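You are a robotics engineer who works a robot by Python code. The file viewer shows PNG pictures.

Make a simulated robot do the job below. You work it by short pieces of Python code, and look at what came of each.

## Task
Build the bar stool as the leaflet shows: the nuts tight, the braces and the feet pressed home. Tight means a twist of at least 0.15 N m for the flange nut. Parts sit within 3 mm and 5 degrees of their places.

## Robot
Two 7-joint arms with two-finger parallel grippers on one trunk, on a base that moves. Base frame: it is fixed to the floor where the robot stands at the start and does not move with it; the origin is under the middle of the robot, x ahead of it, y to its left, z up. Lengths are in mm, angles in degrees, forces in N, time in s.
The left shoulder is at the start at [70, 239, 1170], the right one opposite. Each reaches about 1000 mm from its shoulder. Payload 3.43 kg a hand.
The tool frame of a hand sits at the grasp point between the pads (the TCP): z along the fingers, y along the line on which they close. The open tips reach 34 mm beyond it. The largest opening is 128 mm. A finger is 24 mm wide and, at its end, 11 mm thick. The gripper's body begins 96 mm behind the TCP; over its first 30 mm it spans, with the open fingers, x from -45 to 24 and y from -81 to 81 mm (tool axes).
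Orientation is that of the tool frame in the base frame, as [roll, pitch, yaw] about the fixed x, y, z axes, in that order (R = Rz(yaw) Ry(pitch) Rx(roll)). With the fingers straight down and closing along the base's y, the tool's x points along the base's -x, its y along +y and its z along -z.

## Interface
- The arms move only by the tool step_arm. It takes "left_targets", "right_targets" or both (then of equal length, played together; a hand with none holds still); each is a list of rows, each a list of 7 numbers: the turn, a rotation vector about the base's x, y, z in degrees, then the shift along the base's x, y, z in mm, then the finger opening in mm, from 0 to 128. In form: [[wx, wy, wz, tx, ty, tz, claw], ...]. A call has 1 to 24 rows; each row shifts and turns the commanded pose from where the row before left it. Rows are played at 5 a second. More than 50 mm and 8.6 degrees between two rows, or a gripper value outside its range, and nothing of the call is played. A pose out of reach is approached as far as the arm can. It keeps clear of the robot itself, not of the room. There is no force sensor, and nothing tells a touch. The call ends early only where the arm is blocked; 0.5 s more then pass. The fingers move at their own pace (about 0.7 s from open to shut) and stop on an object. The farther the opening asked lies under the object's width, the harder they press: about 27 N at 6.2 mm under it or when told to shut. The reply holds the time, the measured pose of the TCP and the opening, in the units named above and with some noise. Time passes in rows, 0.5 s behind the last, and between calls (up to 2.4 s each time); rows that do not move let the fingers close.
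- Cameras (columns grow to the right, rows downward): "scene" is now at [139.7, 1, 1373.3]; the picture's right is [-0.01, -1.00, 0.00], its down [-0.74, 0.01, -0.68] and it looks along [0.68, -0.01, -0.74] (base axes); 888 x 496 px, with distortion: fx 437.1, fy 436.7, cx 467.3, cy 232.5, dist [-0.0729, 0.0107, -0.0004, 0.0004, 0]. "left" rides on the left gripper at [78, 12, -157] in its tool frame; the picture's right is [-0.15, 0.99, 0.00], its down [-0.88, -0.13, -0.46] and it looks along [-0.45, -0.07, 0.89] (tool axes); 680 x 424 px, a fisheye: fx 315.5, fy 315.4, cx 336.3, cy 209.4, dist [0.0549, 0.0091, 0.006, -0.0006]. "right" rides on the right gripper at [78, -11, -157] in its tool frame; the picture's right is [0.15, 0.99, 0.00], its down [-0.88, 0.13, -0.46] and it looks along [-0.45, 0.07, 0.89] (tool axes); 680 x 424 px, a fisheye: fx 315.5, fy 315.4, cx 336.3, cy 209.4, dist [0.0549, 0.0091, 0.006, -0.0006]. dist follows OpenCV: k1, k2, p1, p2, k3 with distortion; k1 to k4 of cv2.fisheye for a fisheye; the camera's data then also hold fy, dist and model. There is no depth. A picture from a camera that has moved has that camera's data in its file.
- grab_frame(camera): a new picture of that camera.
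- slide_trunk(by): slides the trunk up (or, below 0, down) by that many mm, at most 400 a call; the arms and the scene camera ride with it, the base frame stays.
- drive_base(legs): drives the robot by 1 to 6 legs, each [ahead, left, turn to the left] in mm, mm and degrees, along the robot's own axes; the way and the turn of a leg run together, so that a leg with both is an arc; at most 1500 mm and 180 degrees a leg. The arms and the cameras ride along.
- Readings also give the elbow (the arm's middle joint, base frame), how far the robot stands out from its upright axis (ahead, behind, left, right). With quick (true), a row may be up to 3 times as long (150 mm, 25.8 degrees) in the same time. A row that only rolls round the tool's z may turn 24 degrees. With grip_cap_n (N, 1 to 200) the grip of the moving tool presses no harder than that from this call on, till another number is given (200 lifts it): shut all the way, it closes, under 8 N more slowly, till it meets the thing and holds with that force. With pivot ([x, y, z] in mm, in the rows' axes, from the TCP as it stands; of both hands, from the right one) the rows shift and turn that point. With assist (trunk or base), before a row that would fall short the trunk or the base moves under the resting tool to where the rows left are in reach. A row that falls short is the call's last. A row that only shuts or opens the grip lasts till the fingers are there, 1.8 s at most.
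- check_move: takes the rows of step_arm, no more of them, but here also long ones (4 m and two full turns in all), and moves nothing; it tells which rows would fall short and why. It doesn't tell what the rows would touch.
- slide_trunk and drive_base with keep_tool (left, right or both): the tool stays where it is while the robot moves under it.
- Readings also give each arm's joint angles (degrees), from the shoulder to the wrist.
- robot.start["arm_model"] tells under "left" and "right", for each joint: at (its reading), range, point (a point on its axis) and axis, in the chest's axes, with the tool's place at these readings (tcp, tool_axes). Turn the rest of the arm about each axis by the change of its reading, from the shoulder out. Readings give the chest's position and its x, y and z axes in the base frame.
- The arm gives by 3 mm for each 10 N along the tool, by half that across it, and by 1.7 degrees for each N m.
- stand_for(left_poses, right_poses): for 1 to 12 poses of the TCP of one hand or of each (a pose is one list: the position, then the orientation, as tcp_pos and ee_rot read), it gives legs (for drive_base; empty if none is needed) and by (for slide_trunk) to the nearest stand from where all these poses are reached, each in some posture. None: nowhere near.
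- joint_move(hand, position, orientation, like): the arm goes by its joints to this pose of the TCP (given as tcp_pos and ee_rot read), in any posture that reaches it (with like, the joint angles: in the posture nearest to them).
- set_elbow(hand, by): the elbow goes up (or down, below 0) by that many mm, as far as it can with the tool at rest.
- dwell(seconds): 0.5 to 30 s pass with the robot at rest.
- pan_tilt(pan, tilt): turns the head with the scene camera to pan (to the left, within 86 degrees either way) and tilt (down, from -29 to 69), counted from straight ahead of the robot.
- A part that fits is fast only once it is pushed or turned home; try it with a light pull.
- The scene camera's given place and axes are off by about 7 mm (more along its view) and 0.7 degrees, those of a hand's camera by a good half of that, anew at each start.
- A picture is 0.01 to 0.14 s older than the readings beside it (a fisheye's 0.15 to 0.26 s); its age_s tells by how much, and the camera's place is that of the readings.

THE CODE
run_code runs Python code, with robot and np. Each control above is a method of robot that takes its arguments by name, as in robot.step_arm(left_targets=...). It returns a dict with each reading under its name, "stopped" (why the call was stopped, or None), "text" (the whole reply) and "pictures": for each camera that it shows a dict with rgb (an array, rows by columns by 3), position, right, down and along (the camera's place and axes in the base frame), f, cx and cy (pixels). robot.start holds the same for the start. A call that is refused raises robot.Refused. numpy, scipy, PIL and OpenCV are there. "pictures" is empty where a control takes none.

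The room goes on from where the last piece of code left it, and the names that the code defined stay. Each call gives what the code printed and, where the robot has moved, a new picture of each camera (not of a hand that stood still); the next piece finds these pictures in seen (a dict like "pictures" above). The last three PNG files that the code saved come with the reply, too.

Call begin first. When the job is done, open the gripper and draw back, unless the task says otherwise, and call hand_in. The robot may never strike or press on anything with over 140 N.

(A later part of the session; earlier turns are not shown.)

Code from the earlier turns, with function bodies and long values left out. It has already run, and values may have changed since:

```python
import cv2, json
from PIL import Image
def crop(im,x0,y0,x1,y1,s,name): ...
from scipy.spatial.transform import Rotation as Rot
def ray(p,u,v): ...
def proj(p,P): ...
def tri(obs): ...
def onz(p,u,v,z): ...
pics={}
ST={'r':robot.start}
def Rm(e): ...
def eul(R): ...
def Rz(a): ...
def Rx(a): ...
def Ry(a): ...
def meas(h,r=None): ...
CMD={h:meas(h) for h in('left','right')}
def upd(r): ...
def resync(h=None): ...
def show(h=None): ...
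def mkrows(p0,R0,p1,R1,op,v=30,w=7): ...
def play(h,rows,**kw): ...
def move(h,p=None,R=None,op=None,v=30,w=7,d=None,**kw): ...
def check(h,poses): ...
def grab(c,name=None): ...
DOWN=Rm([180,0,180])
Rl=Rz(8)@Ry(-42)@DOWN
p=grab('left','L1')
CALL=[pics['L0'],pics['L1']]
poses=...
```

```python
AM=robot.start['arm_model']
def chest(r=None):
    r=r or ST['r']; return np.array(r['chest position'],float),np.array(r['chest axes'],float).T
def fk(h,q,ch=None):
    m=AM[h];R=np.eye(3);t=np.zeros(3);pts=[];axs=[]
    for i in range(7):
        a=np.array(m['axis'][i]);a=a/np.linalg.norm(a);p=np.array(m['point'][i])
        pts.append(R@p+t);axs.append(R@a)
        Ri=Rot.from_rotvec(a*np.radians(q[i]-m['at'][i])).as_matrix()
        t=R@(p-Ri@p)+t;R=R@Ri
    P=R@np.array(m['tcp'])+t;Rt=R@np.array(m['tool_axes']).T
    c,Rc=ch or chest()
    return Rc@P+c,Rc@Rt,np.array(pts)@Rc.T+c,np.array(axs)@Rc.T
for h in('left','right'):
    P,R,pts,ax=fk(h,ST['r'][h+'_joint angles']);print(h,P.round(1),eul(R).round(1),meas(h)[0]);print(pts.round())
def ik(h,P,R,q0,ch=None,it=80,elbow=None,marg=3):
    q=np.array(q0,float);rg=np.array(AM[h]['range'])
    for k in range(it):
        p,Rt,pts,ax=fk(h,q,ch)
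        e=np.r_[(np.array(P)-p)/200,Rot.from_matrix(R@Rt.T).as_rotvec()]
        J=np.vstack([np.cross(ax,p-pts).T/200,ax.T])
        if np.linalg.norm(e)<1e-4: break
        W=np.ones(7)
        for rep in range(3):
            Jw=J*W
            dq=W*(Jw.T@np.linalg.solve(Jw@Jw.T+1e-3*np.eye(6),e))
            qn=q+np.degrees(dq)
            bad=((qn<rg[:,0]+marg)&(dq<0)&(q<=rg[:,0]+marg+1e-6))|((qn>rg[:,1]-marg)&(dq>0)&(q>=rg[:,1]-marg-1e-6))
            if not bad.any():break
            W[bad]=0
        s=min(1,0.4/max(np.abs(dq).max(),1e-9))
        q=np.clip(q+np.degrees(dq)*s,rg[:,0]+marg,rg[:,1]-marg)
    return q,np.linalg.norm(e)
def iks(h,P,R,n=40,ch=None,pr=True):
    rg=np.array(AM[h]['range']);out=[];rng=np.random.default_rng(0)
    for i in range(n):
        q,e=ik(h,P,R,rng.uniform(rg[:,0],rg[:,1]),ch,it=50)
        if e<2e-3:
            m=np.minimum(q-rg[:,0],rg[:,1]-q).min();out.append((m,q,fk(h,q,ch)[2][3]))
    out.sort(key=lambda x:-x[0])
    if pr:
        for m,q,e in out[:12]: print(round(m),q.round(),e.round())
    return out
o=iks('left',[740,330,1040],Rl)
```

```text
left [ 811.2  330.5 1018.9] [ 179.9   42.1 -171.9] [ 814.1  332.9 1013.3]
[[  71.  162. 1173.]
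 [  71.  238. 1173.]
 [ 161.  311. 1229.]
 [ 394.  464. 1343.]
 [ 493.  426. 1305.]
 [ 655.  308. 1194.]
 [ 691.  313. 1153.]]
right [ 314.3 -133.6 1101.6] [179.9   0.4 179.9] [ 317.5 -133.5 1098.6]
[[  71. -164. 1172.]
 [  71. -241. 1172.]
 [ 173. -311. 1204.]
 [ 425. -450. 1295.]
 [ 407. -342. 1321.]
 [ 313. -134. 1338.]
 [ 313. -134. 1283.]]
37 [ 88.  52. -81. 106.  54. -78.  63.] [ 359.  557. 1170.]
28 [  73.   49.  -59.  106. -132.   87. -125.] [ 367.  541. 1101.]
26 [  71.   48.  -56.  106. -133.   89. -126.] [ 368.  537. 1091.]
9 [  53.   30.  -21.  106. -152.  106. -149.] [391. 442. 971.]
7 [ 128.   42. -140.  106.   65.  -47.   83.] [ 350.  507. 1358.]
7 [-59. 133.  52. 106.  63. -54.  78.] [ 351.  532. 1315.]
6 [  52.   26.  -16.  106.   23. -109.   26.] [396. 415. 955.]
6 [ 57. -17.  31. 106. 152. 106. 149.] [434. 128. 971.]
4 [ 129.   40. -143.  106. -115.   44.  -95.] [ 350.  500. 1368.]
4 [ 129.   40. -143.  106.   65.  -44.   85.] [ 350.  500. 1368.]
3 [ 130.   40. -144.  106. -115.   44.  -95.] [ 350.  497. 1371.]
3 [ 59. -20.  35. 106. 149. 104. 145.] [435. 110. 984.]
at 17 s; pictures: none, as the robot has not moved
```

```python
r=move('left',[520,380,1160],Rz(8)@Ry(-30)@DOWN);show('left')
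P=[520,380,1160];R=Rz(8)@Ry(-30)@DOWN
o=iks('left',P,R)
```

```text
left [517.7, 380.9, 1161.5] [-179.9, 29.8, -171.8] op 128.0 J [-14.3, 120.9, 32.5, 128.1, 96.1, -67.8, 63.6] elb [156.8, 598.8, 1388.6]
t 20.5 chest [4.0, 1.5, 1169.0] base [4.1, 0.9, -0.0] stopped None
17 [ 148.   67. -124.  127.  -88.   81. -116.] [ 188.  622. 1325.]
17 [ 151.   66. -128.  127.  -88.   79. -116.] [ 184.  620. 1333.]
17 [-20. 118.  39. 127.  94. -72.  64.] [ 168.  607. 1368.]
17 [-23. 116.  44. 127.  93. -75.  64.] [ 175.  613. 1354.]
14 [ 155.   64. -133.  127.   93.  -76.   64.] [ 178.  615. 1347.]
11 [  97.   68.  -61.  127.   85. -104.   64.] [ 256.  624. 1208.]
9 [ -5. 138.  10. 127. 104. -45.  59.] [ 130.  519. 1490.]
6 [  89.   66.  -51.  127.  -96.  109. -117.] [ 270.  619. 1187.]
5 [ 158.  -18.  138.  127. -107.  -40.  -79.] [ 246.  124. 1544.]
4 [ 158.  -19.  138.  127. -107.  -41.  -79.] [ 246.  123. 1544.]
4 [162. -14. 143. 127.  69.  34. 104.] [ 227.  151. 1560.]
3 [  -4.  144.    5.  127.  -72.   39. -124.] [ 127.  491. 1513.]
at 20 s; pictures: scene, left
```

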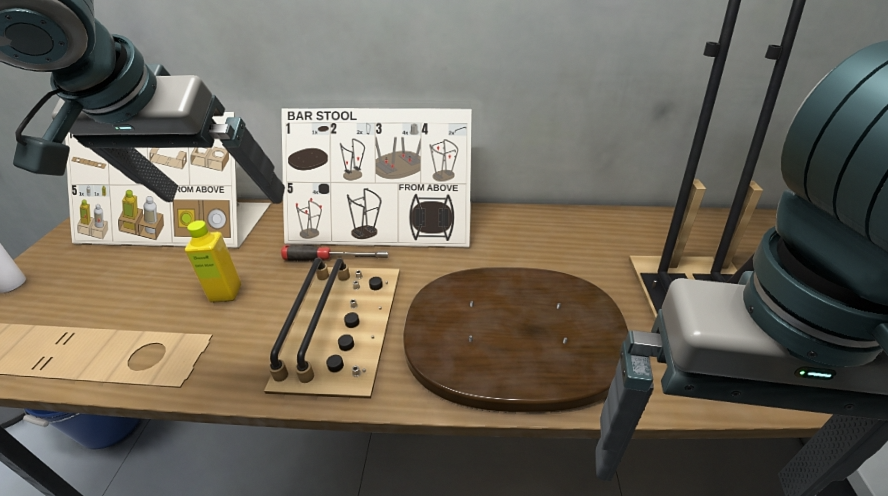

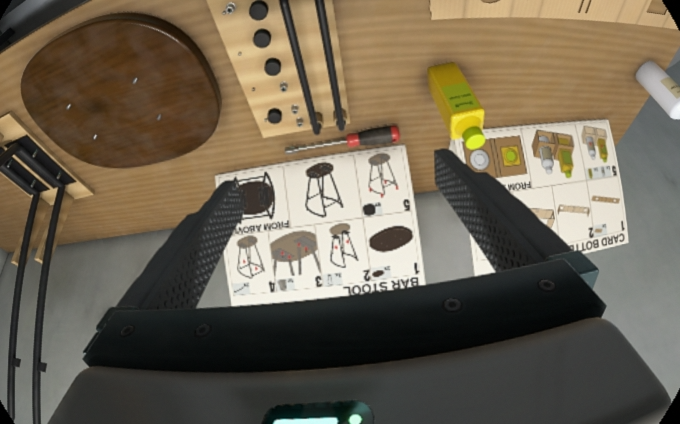

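```python
CALL.append(grab('left'))
def jmove(h,P,R,like=None):
    kw={} if like is None else {'like':[float(x) for x in like]}
    r=upd(robot.joint_move(hand=h,position=[float(x) for x in P],orientation=[float(x) for x in eul(R)],**kw))
    CMD[h]=(np.array(P,float),R)
    if r['stopped']: print('STOPPED',r['stopped']);resync(h)
    return r
def jpath(h,q1,n=8):
    q0=np.array(ST['r'][h+'_joint angles'])
    for t in np.linspace(0,1,n):
        p,R,pts,_=fk(h,q0+(np.array(q1)-q0)*t);print(round(t,2),p.round(),'z',R[:,2].round(1),'wr',pts[5].round(),'el',pts[3].round())
q1,e=ik('left',P,R,[120,68,-88,127,87,-92,64]);print(q1.round(),e)
jpath('left',q1)
```

```text
[119.  70. -89. 127.  88. -94.  64.] 7.85916706471181e-06
0.0 [ 514.  379. 1164.] z [ 0.5  0.1 -0.9] wr [ 397.  363. 1368.] el [ 155.  598. 1391.]
0.14 [ 482.  457. 1169.] z [ 0.5  0.1 -0.9] wr [ 361.  432. 1370.] el [  86.  628. 1351.]
0.29 [ 458.  497. 1150.] z [ 0.5  0.1 -0.9] wr [ 337.  480. 1352.] el [  51.  650. 1292.]
0.43 [ 455.  501. 1123.] z [ 0.5  0.  -0.9] wr [ 335.  500. 1326.] el [  54.  664. 1232.]
0.57 [ 469.  476. 1105.] z [ 0.5 -0.1 -0.9] wr [ 352.  493. 1309.] el [  88.  668. 1190.]
0.71 [ 491.  437. 1106.] z [ 0.5 -0.1 -0.9] wr [ 377.  462. 1311.] el [ 140.  663. 1178.]
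0.86 [ 510.  401. 1125.] z [ 0.5 -0.1 -0.9] wr [ 397.  415. 1332.] el [ 191.  650. 1202.]
1.0 [ 520.  380. 1160.] z [ 0.5  0.1 -0.9] wr [ 403.  363. 1364.] el [ 224.  630. 1258.]
at 20 s; pictures: none, as the robot has not moved
```

```python
r=jmove('left',P,R,q1);show('left')
CALL.append(grab('left'))
check('left',[([700,330,1040],Rl)]+poses)
```

```text
left [519.2, 379.2, 1160.5] [180.0, 29.8, -171.8] op 128.0 J [116.5, 69.7, -84.3, 127.7, 88.6, -96.2, 64.9] elb [229.0, 629.9, 1252.5]
t 27.6 chest [3.7, 1.3, 1167.5] base [4.1, 0.9, -0.0] stopped None
every row is in reach
at 28 s; pictures: scene
```

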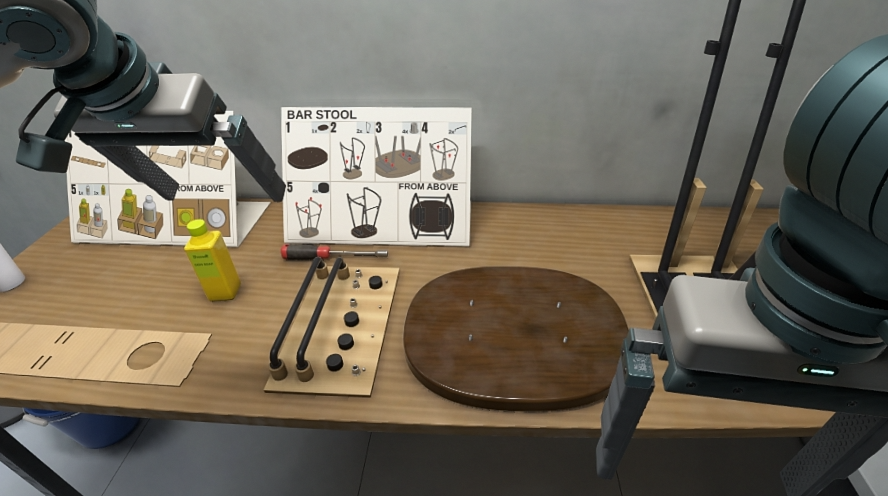

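```python
def montage(ps,name,cols=3,s=0.75):
    ims=[cv2.resize(p['rgb'] if isinstance(p,dict) else p,None,fx=s,fy=s,interpolation=cv2.INTER_AREA if s<1 else cv2.INTER_CUBIC) for p in ps]
    H=max(i.shape[0] for i in ims);W=max(i.shape[1] for i in ims)
    rows=(len(ims)+cols-1)//cols;M=np.zeros((rows*H,cols*W,3),np.uint8)
    for k,i in enumerate(ims): M[k//cols*H:k//cols*H+i.shape[0],k%cols*W:k%cols*W+i.shape[1]]=i
    Image.fromarray(M).save(name)
move('left',[700,330,1040],Rl)
for P,R in poses:
    r=move('left',P,R)
    if r['stopped']:break
    upd(robot.dwell(seconds=0.5));CALL.append(grab('left'));print(np.round(meas('left')[0]-P,1),ST['r']['left_joint angles'],ST['r']['left_elbow'])
montage(CALL,'a.png')
```

```text
[-1.1 -0.1 -0.4] [85.3, 51.8, -86.2, 105.4, 41.0, -69.0, 110.1] [362.8, 554.1, 1153.5]
[-1.1  0.3 -0.5] [96.1, 61.4, -93.3, 94.6, 76.1, -49.2, 44.1] [303.0, 597.7, 1186.6]
[-0.7  1.9 -1.4] [96.8, 34.0, -98.0, 98.4, 50.6, -92.7, 99.8] [441.0, 455.2, 1217.6]
[ 1.1  0.2 -1.7] [102.6, 34.4, -104.7, 98.1, 54.0, -84.8, 62.3] [435.1, 452.5, 1245.6]
[ 1.4 -0.1  1.7] [107.1, 49.7, -112.7, 102.1, 54.9, -58.9, 9.2] [363.8, 549.3, 1254.2]
[-0.1  1.3 -0.3] [107.9, 41.7, -102.2, 79.2, 85.0, -74.5, 26.5] [394.5, 499.7, 1274.9]
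[ 0.4  0.3 -1.1] [83.3, 56.0, -100.4, 114.6, 11.2, -65.1, 93.3] [334.9, 576.4, 1139.0]
[ 2.4 -2.7  1.9] [90.1, 60.1, -94.1, 125.8, 38.1, -75.4, 92.0] [312.7, 593.3, 1174.2]
at 48 s; pictures: scene, left, a.png
```

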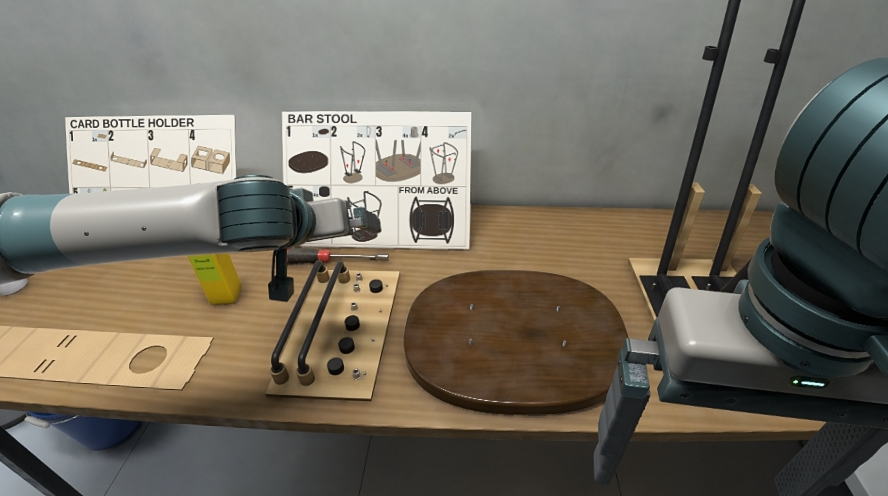

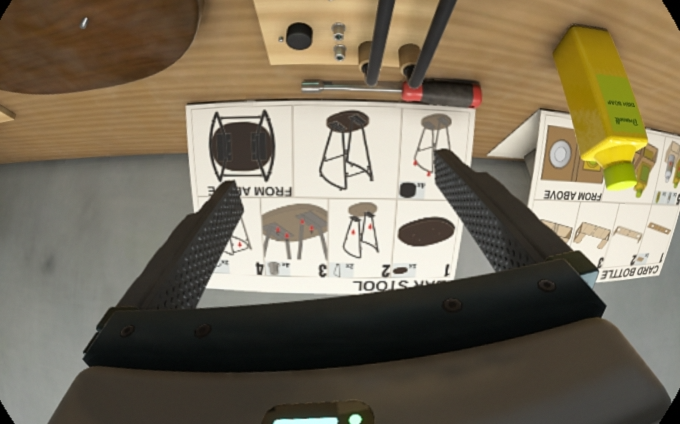

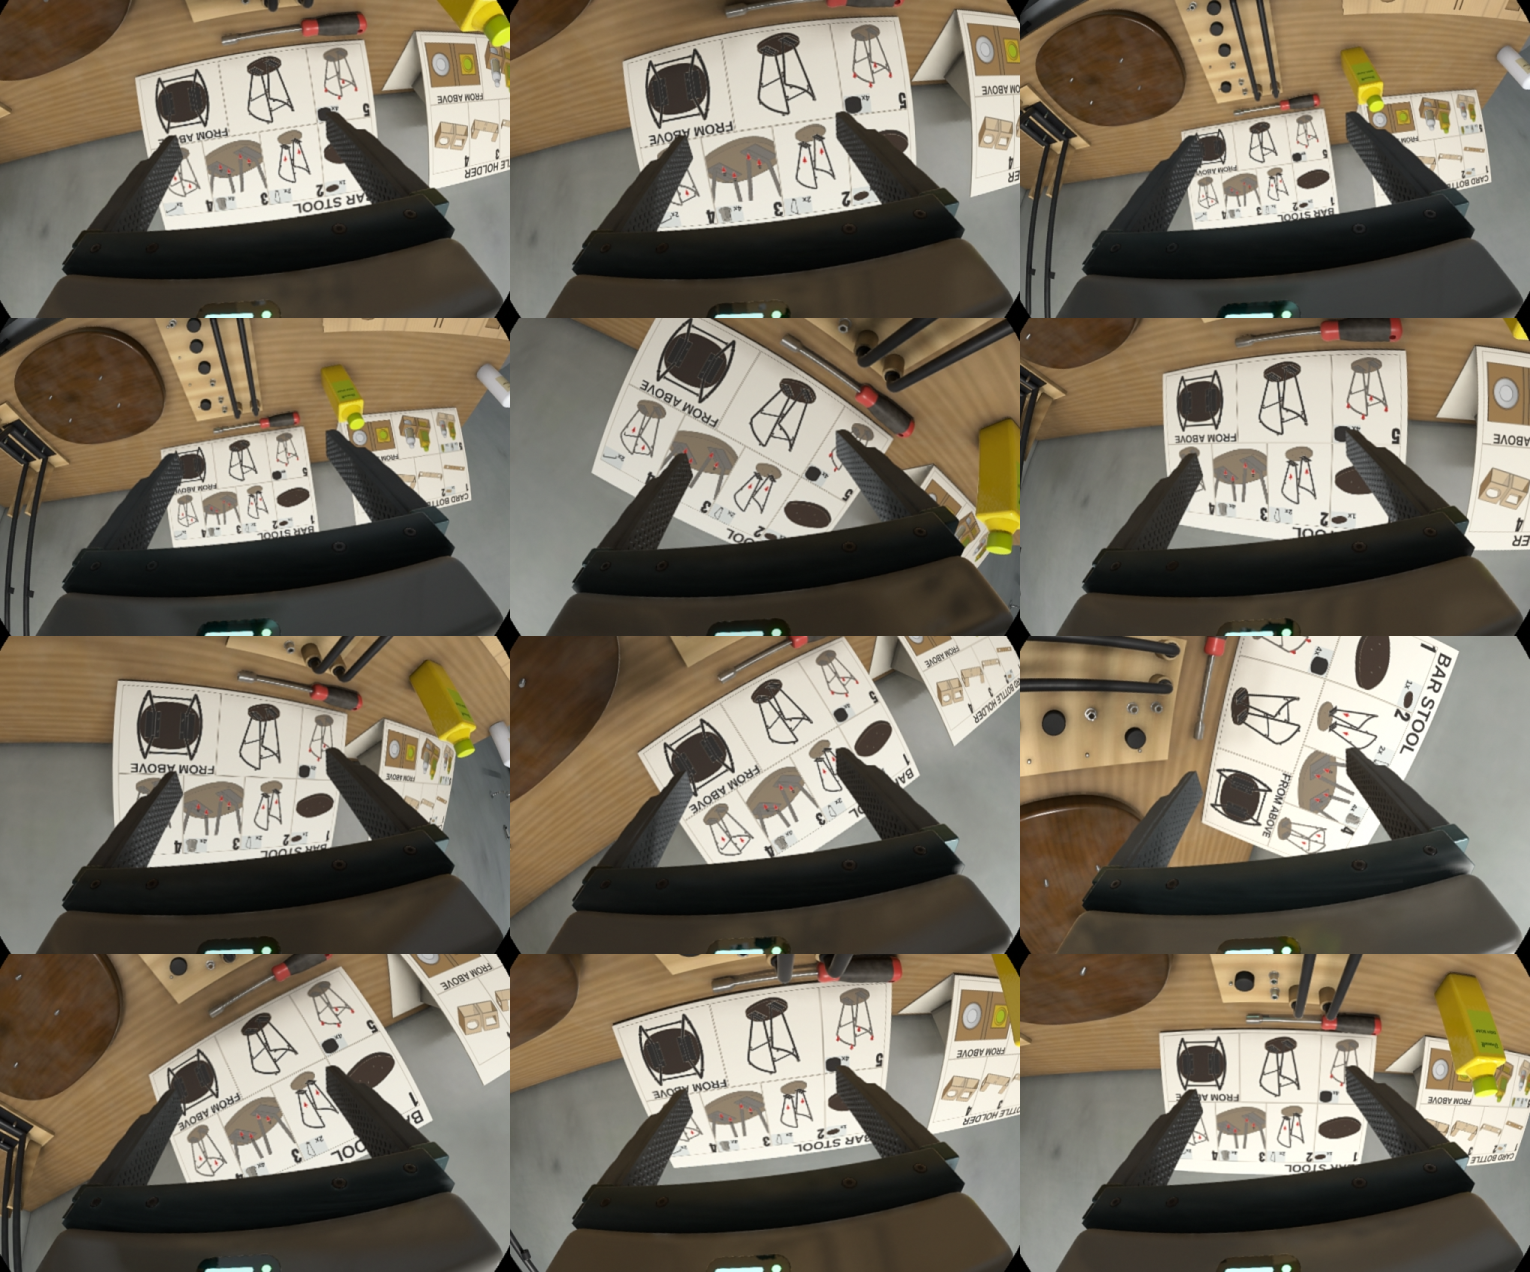

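```python
from scipy.optimize import least_squares
def camR(p): return np.array([p['right'],p['down'],p['along']],float).T
def gmask(h):
    m=np.full((424,680),255,np.uint8)
    if h=='left': poly=[(50,424),(80,340),(100,305),(150,240),(195,200),(222,175),(248,175),(248,215),(205,300),(350,286),(485,265),(430,185),(430,143),(455,143),(500,170),(570,245),(605,255),(615,320),(680,390),(680,424)]
    else: poly=[(0,424),(0,380),(55,305),(80,255),(150,205),(185,172),(215,148),(243,148),(242,195),(192,275),(330,292),(465,302),(421,215),(430,176),(452,178),(490,212),(560,300),(600,360),(640,424)]
    cv2.fillPoly(m,[np.array(poly)],0);return m
sift=cv2.SIFT_create(contrastThreshold=0.02)
def feats(p,h):
    g=cv2.cvtColor(p['rgb'],cv2.COLOR_RGB2GRAY);return sift.detectAndCompute(g,gmask(h))
k0,d0=feats(CALL[0],'left');k1,d1=feats(CALL[6],'left')
ms=[m for m,n in cv2.BFMatcher().knnMatch(d0,d1,k=2) if m.distance<.7*n.distance]
X=[]
for m in ms:
    x,e=tri([(CALL[0],*k0[m.queryIdx].pt),(CALL[6],*k1[m.trainIdx].pt)])
    if np.abs(e).max()<5 and 180<x[1]<550 and x[2]>830: X.append(x)
X=np.array(X);print(len(X))
for i in range(3):
    c=X.mean(0);n=np.linalg.svd(X-c)[2][2];dd=(X-c)@n;X=X[np.abs(dd)<2*dd.std()]
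n*=-np.sign(n[0]);print(c,n,dd.std())
eu=np.cross([0,0,1],n);eu/=np.linalg.norm(eu);ev=np.cross(eu,n);print(eu,ev)
def rectify(p,c,eu,ev,W,H,s,mask=None):
    u,v=np.meshgrid((np.arange(W)-W/2)*s,(np.arange(H)-H/2)*s)
    P=c+u.reshape(-1,1)*eu+v.reshape(-1,1)*ev
    uv=proj(p,P).astype(np.float32).reshape(H,W,2)
    im=cv2.remap(p['rgb'],uv[...,0],uv[...,1],cv2.INTER_CUBIC)
    if mask is None: return im
    return im,cv2.remap(mask,uv[...,0],uv[...,1],cv2.INTER_NEAREST)
LF=(c,eu,ev)
montage([rectify(p,c,eu,ev,640,480,0.75) for p in CALL],'a.png',3,0.75)
```

```text
127
[939.60340346 371.45109701 943.53235024] [-0.85903796 -0.12315001  0.49687812] 1.5433442382747775
[ 0.14190727 -0.98987996  0.        ] [-0.49184969 -0.07051062 -0.86782034]
at 48 s; pictures: a.png
```

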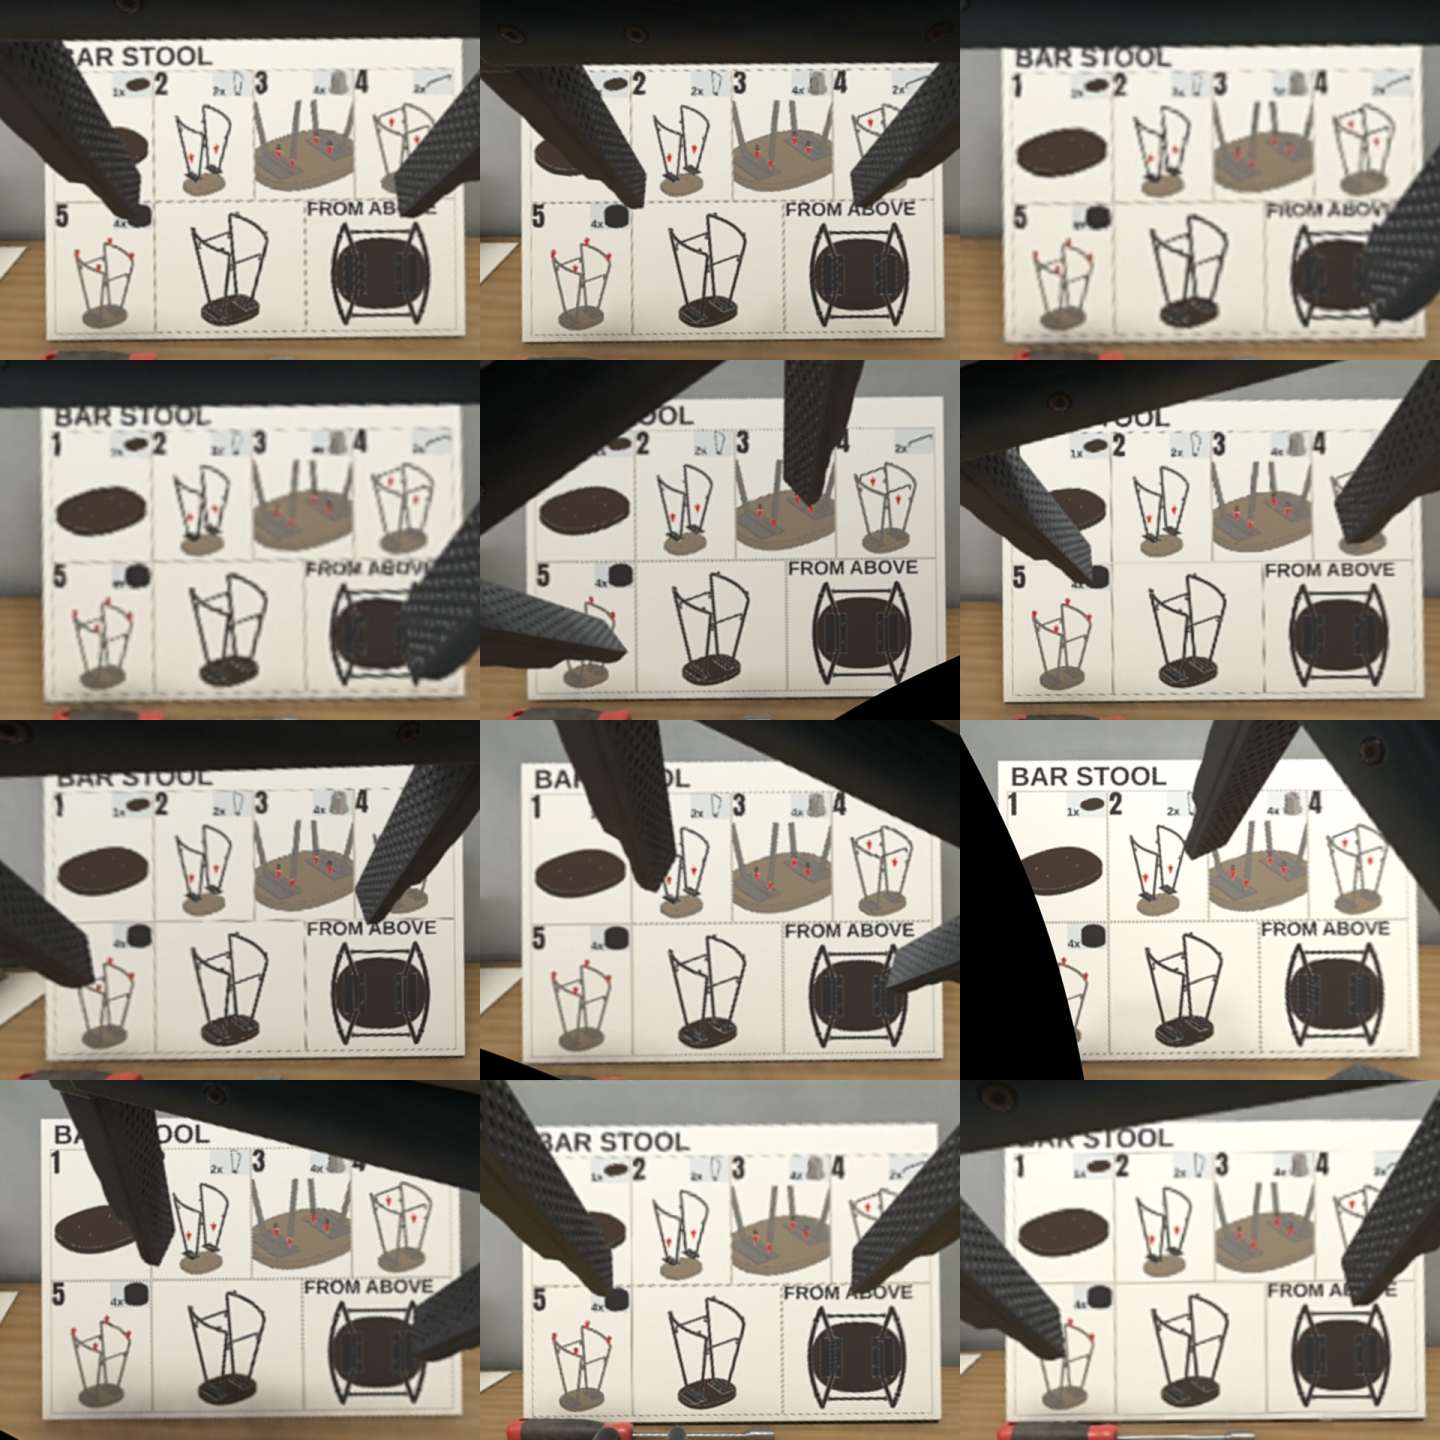

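```python
def adj(p,x):
    R=camR(p);q=dict(p);q['position']=np.array(p['position'])+R@x[3:6]
    R2=R@Rot.from_rotvec(np.radians(x[:3])).as_matrix()
    q['right'],q['down'],q['along']=R2.T;return q
RW,RH,RS=640,480,0.75
def rect_g(p,h):
    m=gmask(h) if h!='scene' else np.full(p['rgb'].shape[:2],255,np.uint8)
    m=m.copy();m[:3]=0;m[-3:]=0;m[:,:3]=0;m[:,-3:]=0
    im,mk=rectify(p,*LF,RW,RH,RS,m);return cv2.cvtColor(im,cv2.COLOR_RGB2GRAY).astype(np.float32),mk
refs=[rect_g(CALL[i],'left') for i in (6,8,4)]
FE=[]
for g,mk in refs:
    mm=cv2.erode(mk,np.ones((41,41),np.uint8));mm[:60]=0;mm[430:]=0;mm[:,:75]=0;mm[:,600:]=0
    for f in FE: cv2.circle(mm,f[0],18,0,-1)
    cs=cv2.goodFeaturesToTrack(cv2.GaussianBlur(g,(0,0),1.5),80,0.08,22,mask=mm,blockSize=11)
    for x,y in cs[:,0].astype(int): FE.append(((int(x),int(y)),g[y-16:y+17,x-16:x+17].copy()))
print(len(FE))
def match(p,h,srch=16):
    g,mk=rect_g(p,h);out={}
    for k,((x,y),T) in enumerate(FE):
        a=16+srch
        if y-a<0 or x-a<0 or y+a>=RH or x+a>=RW or mk[y-22:y+23,x-22:x+23].min()==0: continue
        c=cv2.matchTemplate(g[y-a:y+a+1,x-a:x+a+1],T,cv2.TM_CCOEFF_NORMED)
        _,mx,_,(i,j)=cv2.minMaxLoc(c)
        if mx<0.8 or min(i,j)==0 or max(i,j)==2*srch: continue
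        dx=0.5*(c[j,i-1]-c[j,i+1])/(c[j,i-1]-2*c[j,i]+c[j,i+1]);dy=0.5*(c[j-1,i]-c[j+1,i])/(c[j-1,i]-2*c[j,i]+c[j+1,i])
        P=LF[0]+(x+i+dx-srch-RW/2)*RS*LF[1]+(y+j+dy-srch-RH/2)*RS*LF[2]
        out[k]=proj(p,P)[0]
    return out
OB=[match(p,'left') for p in CALL];print([len(o) for o in OB])
UV0=np.array([[(x-RW/2)*RS,(y-RH/2)*RS] for (x,y),_ in FE])
def pts3(pl,uv):
    n=np.cross(LF[1],LF[2]);return LF[0]+uv[:,:1]*LF[1]+uv[:,1:]*LF[2]+(pl[0]+pl[1]*uv[:,:1]/100+pl[2]*uv[:,1:]/100)*n
def resid(x,per=False):
    P=pts3(x[6:9],UV0+x[9:].reshape(-1,2));rs=[]
    for p,o in zip(CALL,OB):
        ks=list(o);rs.append(proj(adj(p,x[:6]),P[ks])-np.array([o[k] for k in ks]))
    if per: return rs
    return np.r_[np.concatenate(rs).ravel(),x[9:]*0.01]
sol=least_squares(resid,np.zeros(9+2*len(FE)),loss='soft_l1',f_scale=0.5)
print(sol.x[:9].round(2))
for a,b in zip(resid(np.zeros_like(sol.x),1),resid(sol.x,1)): print(a.mean(0).round(2),b.mean(0).round(2),b.std(0).round(2))
```

```text
99
[67, 52, 75, 76, 69, 65, 67, 62, 70, 60, 70, 66]
[-0.33  0.2   0.36  0.34 -1.12  6.77  5.38  0.41 -0.82]
[ 0.8  -0.15] [ 0.9  -0.94] [0.23 0.25]
[-0.93  0.76] [-0.24  0.05] [0.23 0.16]
[0.29 0.67] [0.08 0.39] [0.12 0.11]
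[-0.03  0.05] [-0.24 -0.22] [0.13 0.11]
[2.26 0.66] [0.39 0.01] [0.22 0.12]
[-0.82  1.16] [0.14 0.59] [0.16 0.22]
[0.6  0.01] [-1.05 -0.46] [0.19 0.12]
[0.2  1.96] [-0.    0.76] [0.14 0.19]
[-0.65  2.56] [ 0.22 -0.2 ] [0.15 0.17]
[-1.78 -0.52] [-0.31 -0.89] [0.2 0.3]
[-0.85  3.25] [-1.14  0.76] [0.21 0.22]
[1.16 1.05] [0.72 0.01] [0.1  0.12]
at 48 s; pictures: none, as the robot has not moved
```

```python
CX={'left':sol.x[:6].copy(),'right':np.zeros(6),'scene':np.zeros(6)}
LEAF=pts3(sol.x[6:9],UV0+sol.x[9:].reshape(-1,2))
def view(p,box,s,pts=None,lines=None,name=None,grid=True,gamma=1.0):
    x0,y0,x1,y1=[int(v) for v in box];H,W=p['rgb'].shape[:2]
    x0=max(x0,0);y0=max(y0,0);x1=min(x1,W);y1=min(y1,H)
    src=p['rgb'][y0:y1,x0:x1]
    if gamma!=1: src=(255*(src/255.)**gamma).astype(np.uint8)
    im=cv2.resize(src,None,fx=s,fy=s,interpolation=cv2.INTER_CUBIC).copy()
    f=lambda uv:(int(round((uv[0]-x0+.5)*s-.5)),int(round((uv[1]-y0+.5)*s-.5)))
    if grid:
        st=10 if s>=5 else (20 if s>=2.5 else 50)
        for x in range((x0//st+1)*st,x1,st):
            a=f((x,y0))[0];cv2.line(im,(a,0),(a,8),(255,255,0),1);cv2.putText(im,str(x),(a-12,20),0,0.38,(255,255,0),1)
        for y in range((y0//st+1)*st,y1,st):
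            a=f((x0,y))[1];cv2.line(im,(0,a),(8,a),(255,255,0),1);cv2.putText(im,str(y),(10,a+4),0,0.38,(255,255,0),1)
    cols=[(0,255,0),(255,0,0),(0,255,255),(255,0,255),(255,160,0)]
    if pts is not None:
        for uv in proj(p,pts):
            if np.abs(uv).max()<5000: cv2.drawMarker(im,f(uv),(0,255,0),cv2.MARKER_CROSS,9,1)
    if lines is not None:
        for k,L in enumerate(lines):
            col=cols[0]
            if isinstance(L,tuple): L,ci=L;col=cols[ci]
            uv=proj(p,L)
            if np.abs(uv).max()<5000: cv2.polylines(im,[np.array([f(a) for a in uv])],False,col,1,cv2.LINE_AA)
    if name: Image.fromarray(im).save(name)
    return im
p=CALL[1];P,R=p['tool']
tips=np.array([[x,y,34] for x in(-12,12) for y in(-64,64,-75,75)])@R.T+P
a=view(p,(190,130,480,240),5,tips,gamma=0.6);b=view(adj(p,CX['left']),(190,130,480,240),5,tips,gamma=0.6)
Image.fromarray(np.vstack([a,b])).save('a.png')
```

```text
at 48 s; pictures: a.png
```

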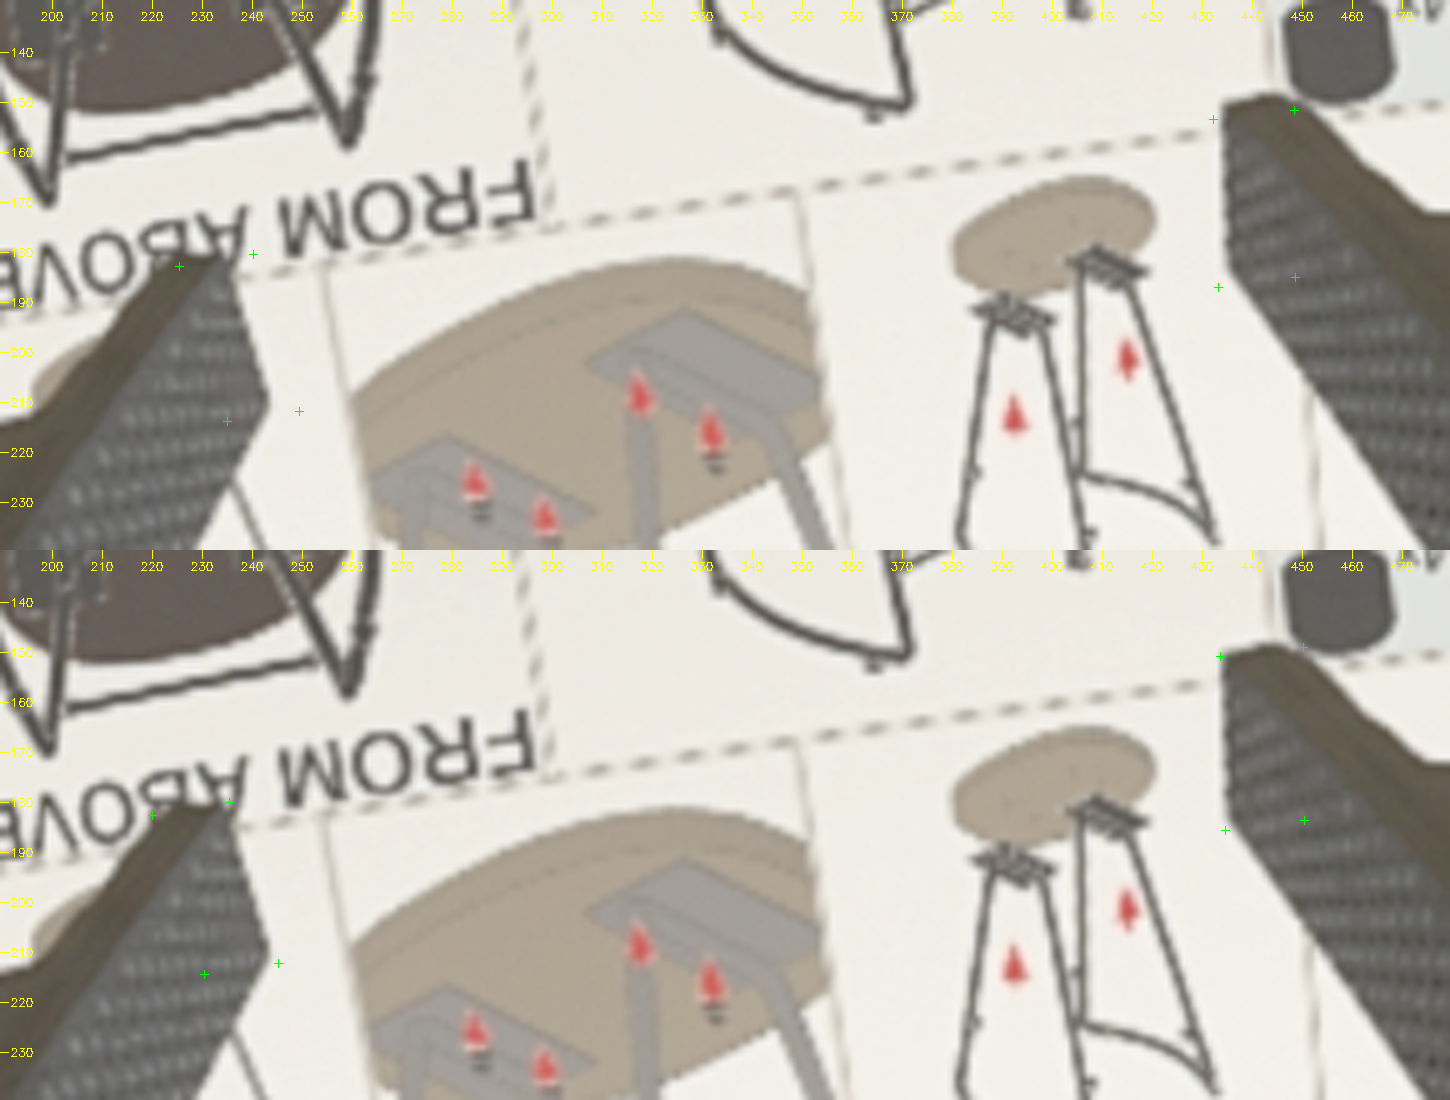

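```python
_grab=grab
def grab(c,name=None,wait=True):
    if wait: upd(robot.dwell(seconds=0.5))
    r=robot.grab_frame(camera=c);raw=r['pictures'][c]
    p=adj(raw,CX[c]);p['raw']={k:v for k,v in raw.items() if k!='rgb'};p['cam']=c
    p['tools']={h:meas(h) for h in('left','right')};p['st']={k:v for k,v in ST['r'].items() if k not in('pictures','text','arm_model')}
    if c!='scene': p['tool']=meas(c)
    if name: pics[name]=p
    return p
YAW=8.2
D8=Rz(YAW)@DOWN
move('left',[640,300,1040],Rz(YAW)@Ry(-15)@DOWN)
for n,P,R in [('T0',[600,300,960],D8),('T1',[700,300,900],D8),('T2',[570,290,900],D8),('T3',[640,270,890],Rz(YAW-40)@Ry(-20)@DOWN)]:
    r=move('left',P,R);grab('left',n);show('left')
montage([pics['T%d'%i] for i in range(4)],'a.png',2,1.2)
```

```text
left [602.9, 302.2, 963.6] [179.9, -0.1, -172.1] op 128.0 J [93.4, 50.4, -91.3, 102.9, 92.3, -90.7, 60.6] elb [367.1, 548.4, 1194.3]
t 52.1 chest [4.8, 0.5, 1176.7] base [4.1, 0.9, -0.0] stopped None
left [703.2, 299.8, 900.7] [180.0, 0.0, -172.0] op 128.0 J [87.5, 39.9, -91.4, 79.5, 88.5, -86.5, 47.7] elb [419.7, 491.0, 1161.7]
t 54.0 chest [5.3, 0.3, 1176.7] base [4.1, 0.9, -0.0] stopped None
left [571.3, 290.4, 899.2] [180.0, -0.1, -171.8] op 128.0 J [85.6, 51.8, -90.1, 109.2, 86.2, -87.4, 65.5] elb [359.5, 553.3, 1155.4]
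t 56.0 chest [4.7, 0.5, 1176.7] base [4.1, 0.9, -0.0] stopped None
left [641.1, 270.4, 892.1] [-179.7, 20.2, 148.1] op 128.0 J [81.1, 54.1, -87.4, 108.0, 75.6, -68.4, 23.7] elb [345.4, 566.4, 1136.1]
t 58.3 chest [4.7, 0.6, 1176.7] base [4.1, 0.9, -0.0] stopped None
at 58 s; pictures: scene, left, a.png
```

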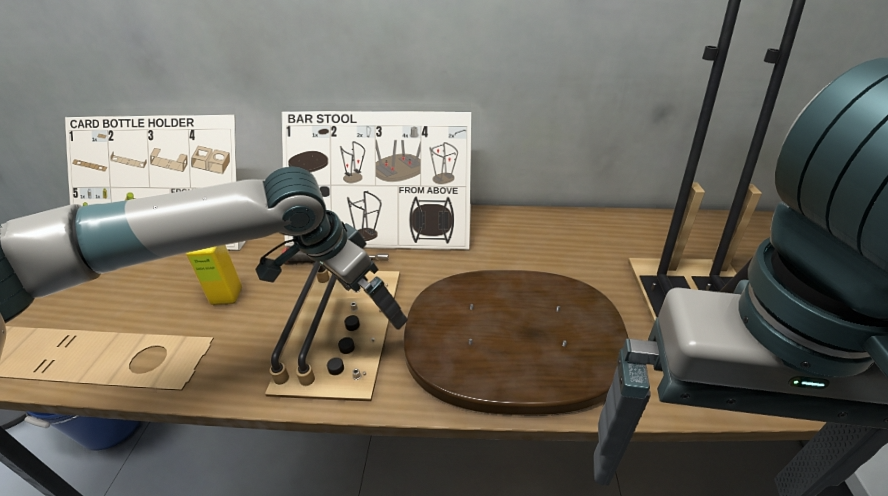

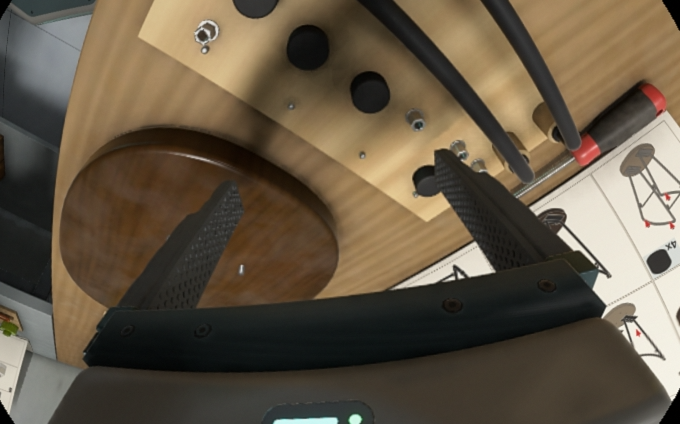

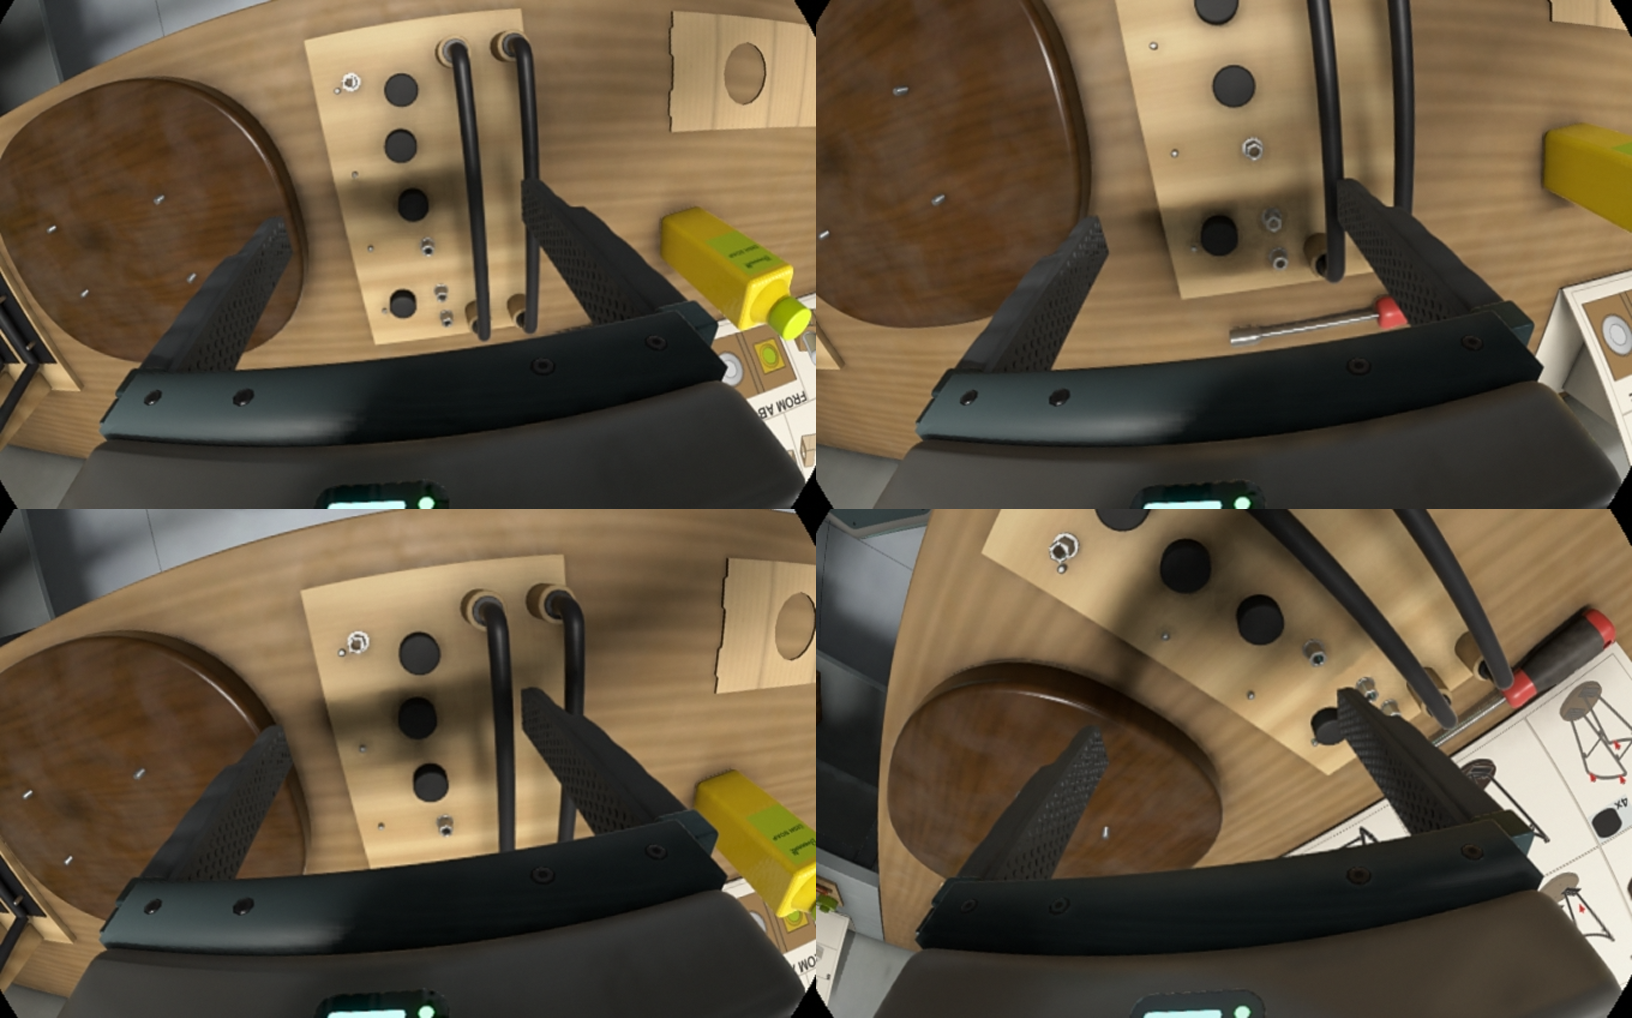

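```python
move('left',[620,270,1000],Rz(YAW-20)@Ry(-10)@DOWN)
view(pics['T0'],(230,0,470,300),4,name='a.png',gamma=.7)
view(pics['T1'],(250,0,500,300),4,name='b.png',gamma=.7)
view(pics['T2'],(240,20,500,300),4,name='c.png',gamma=.7)
```

```text
at 60 s; pictures: scene, left, a.png, b.png, c.png
```

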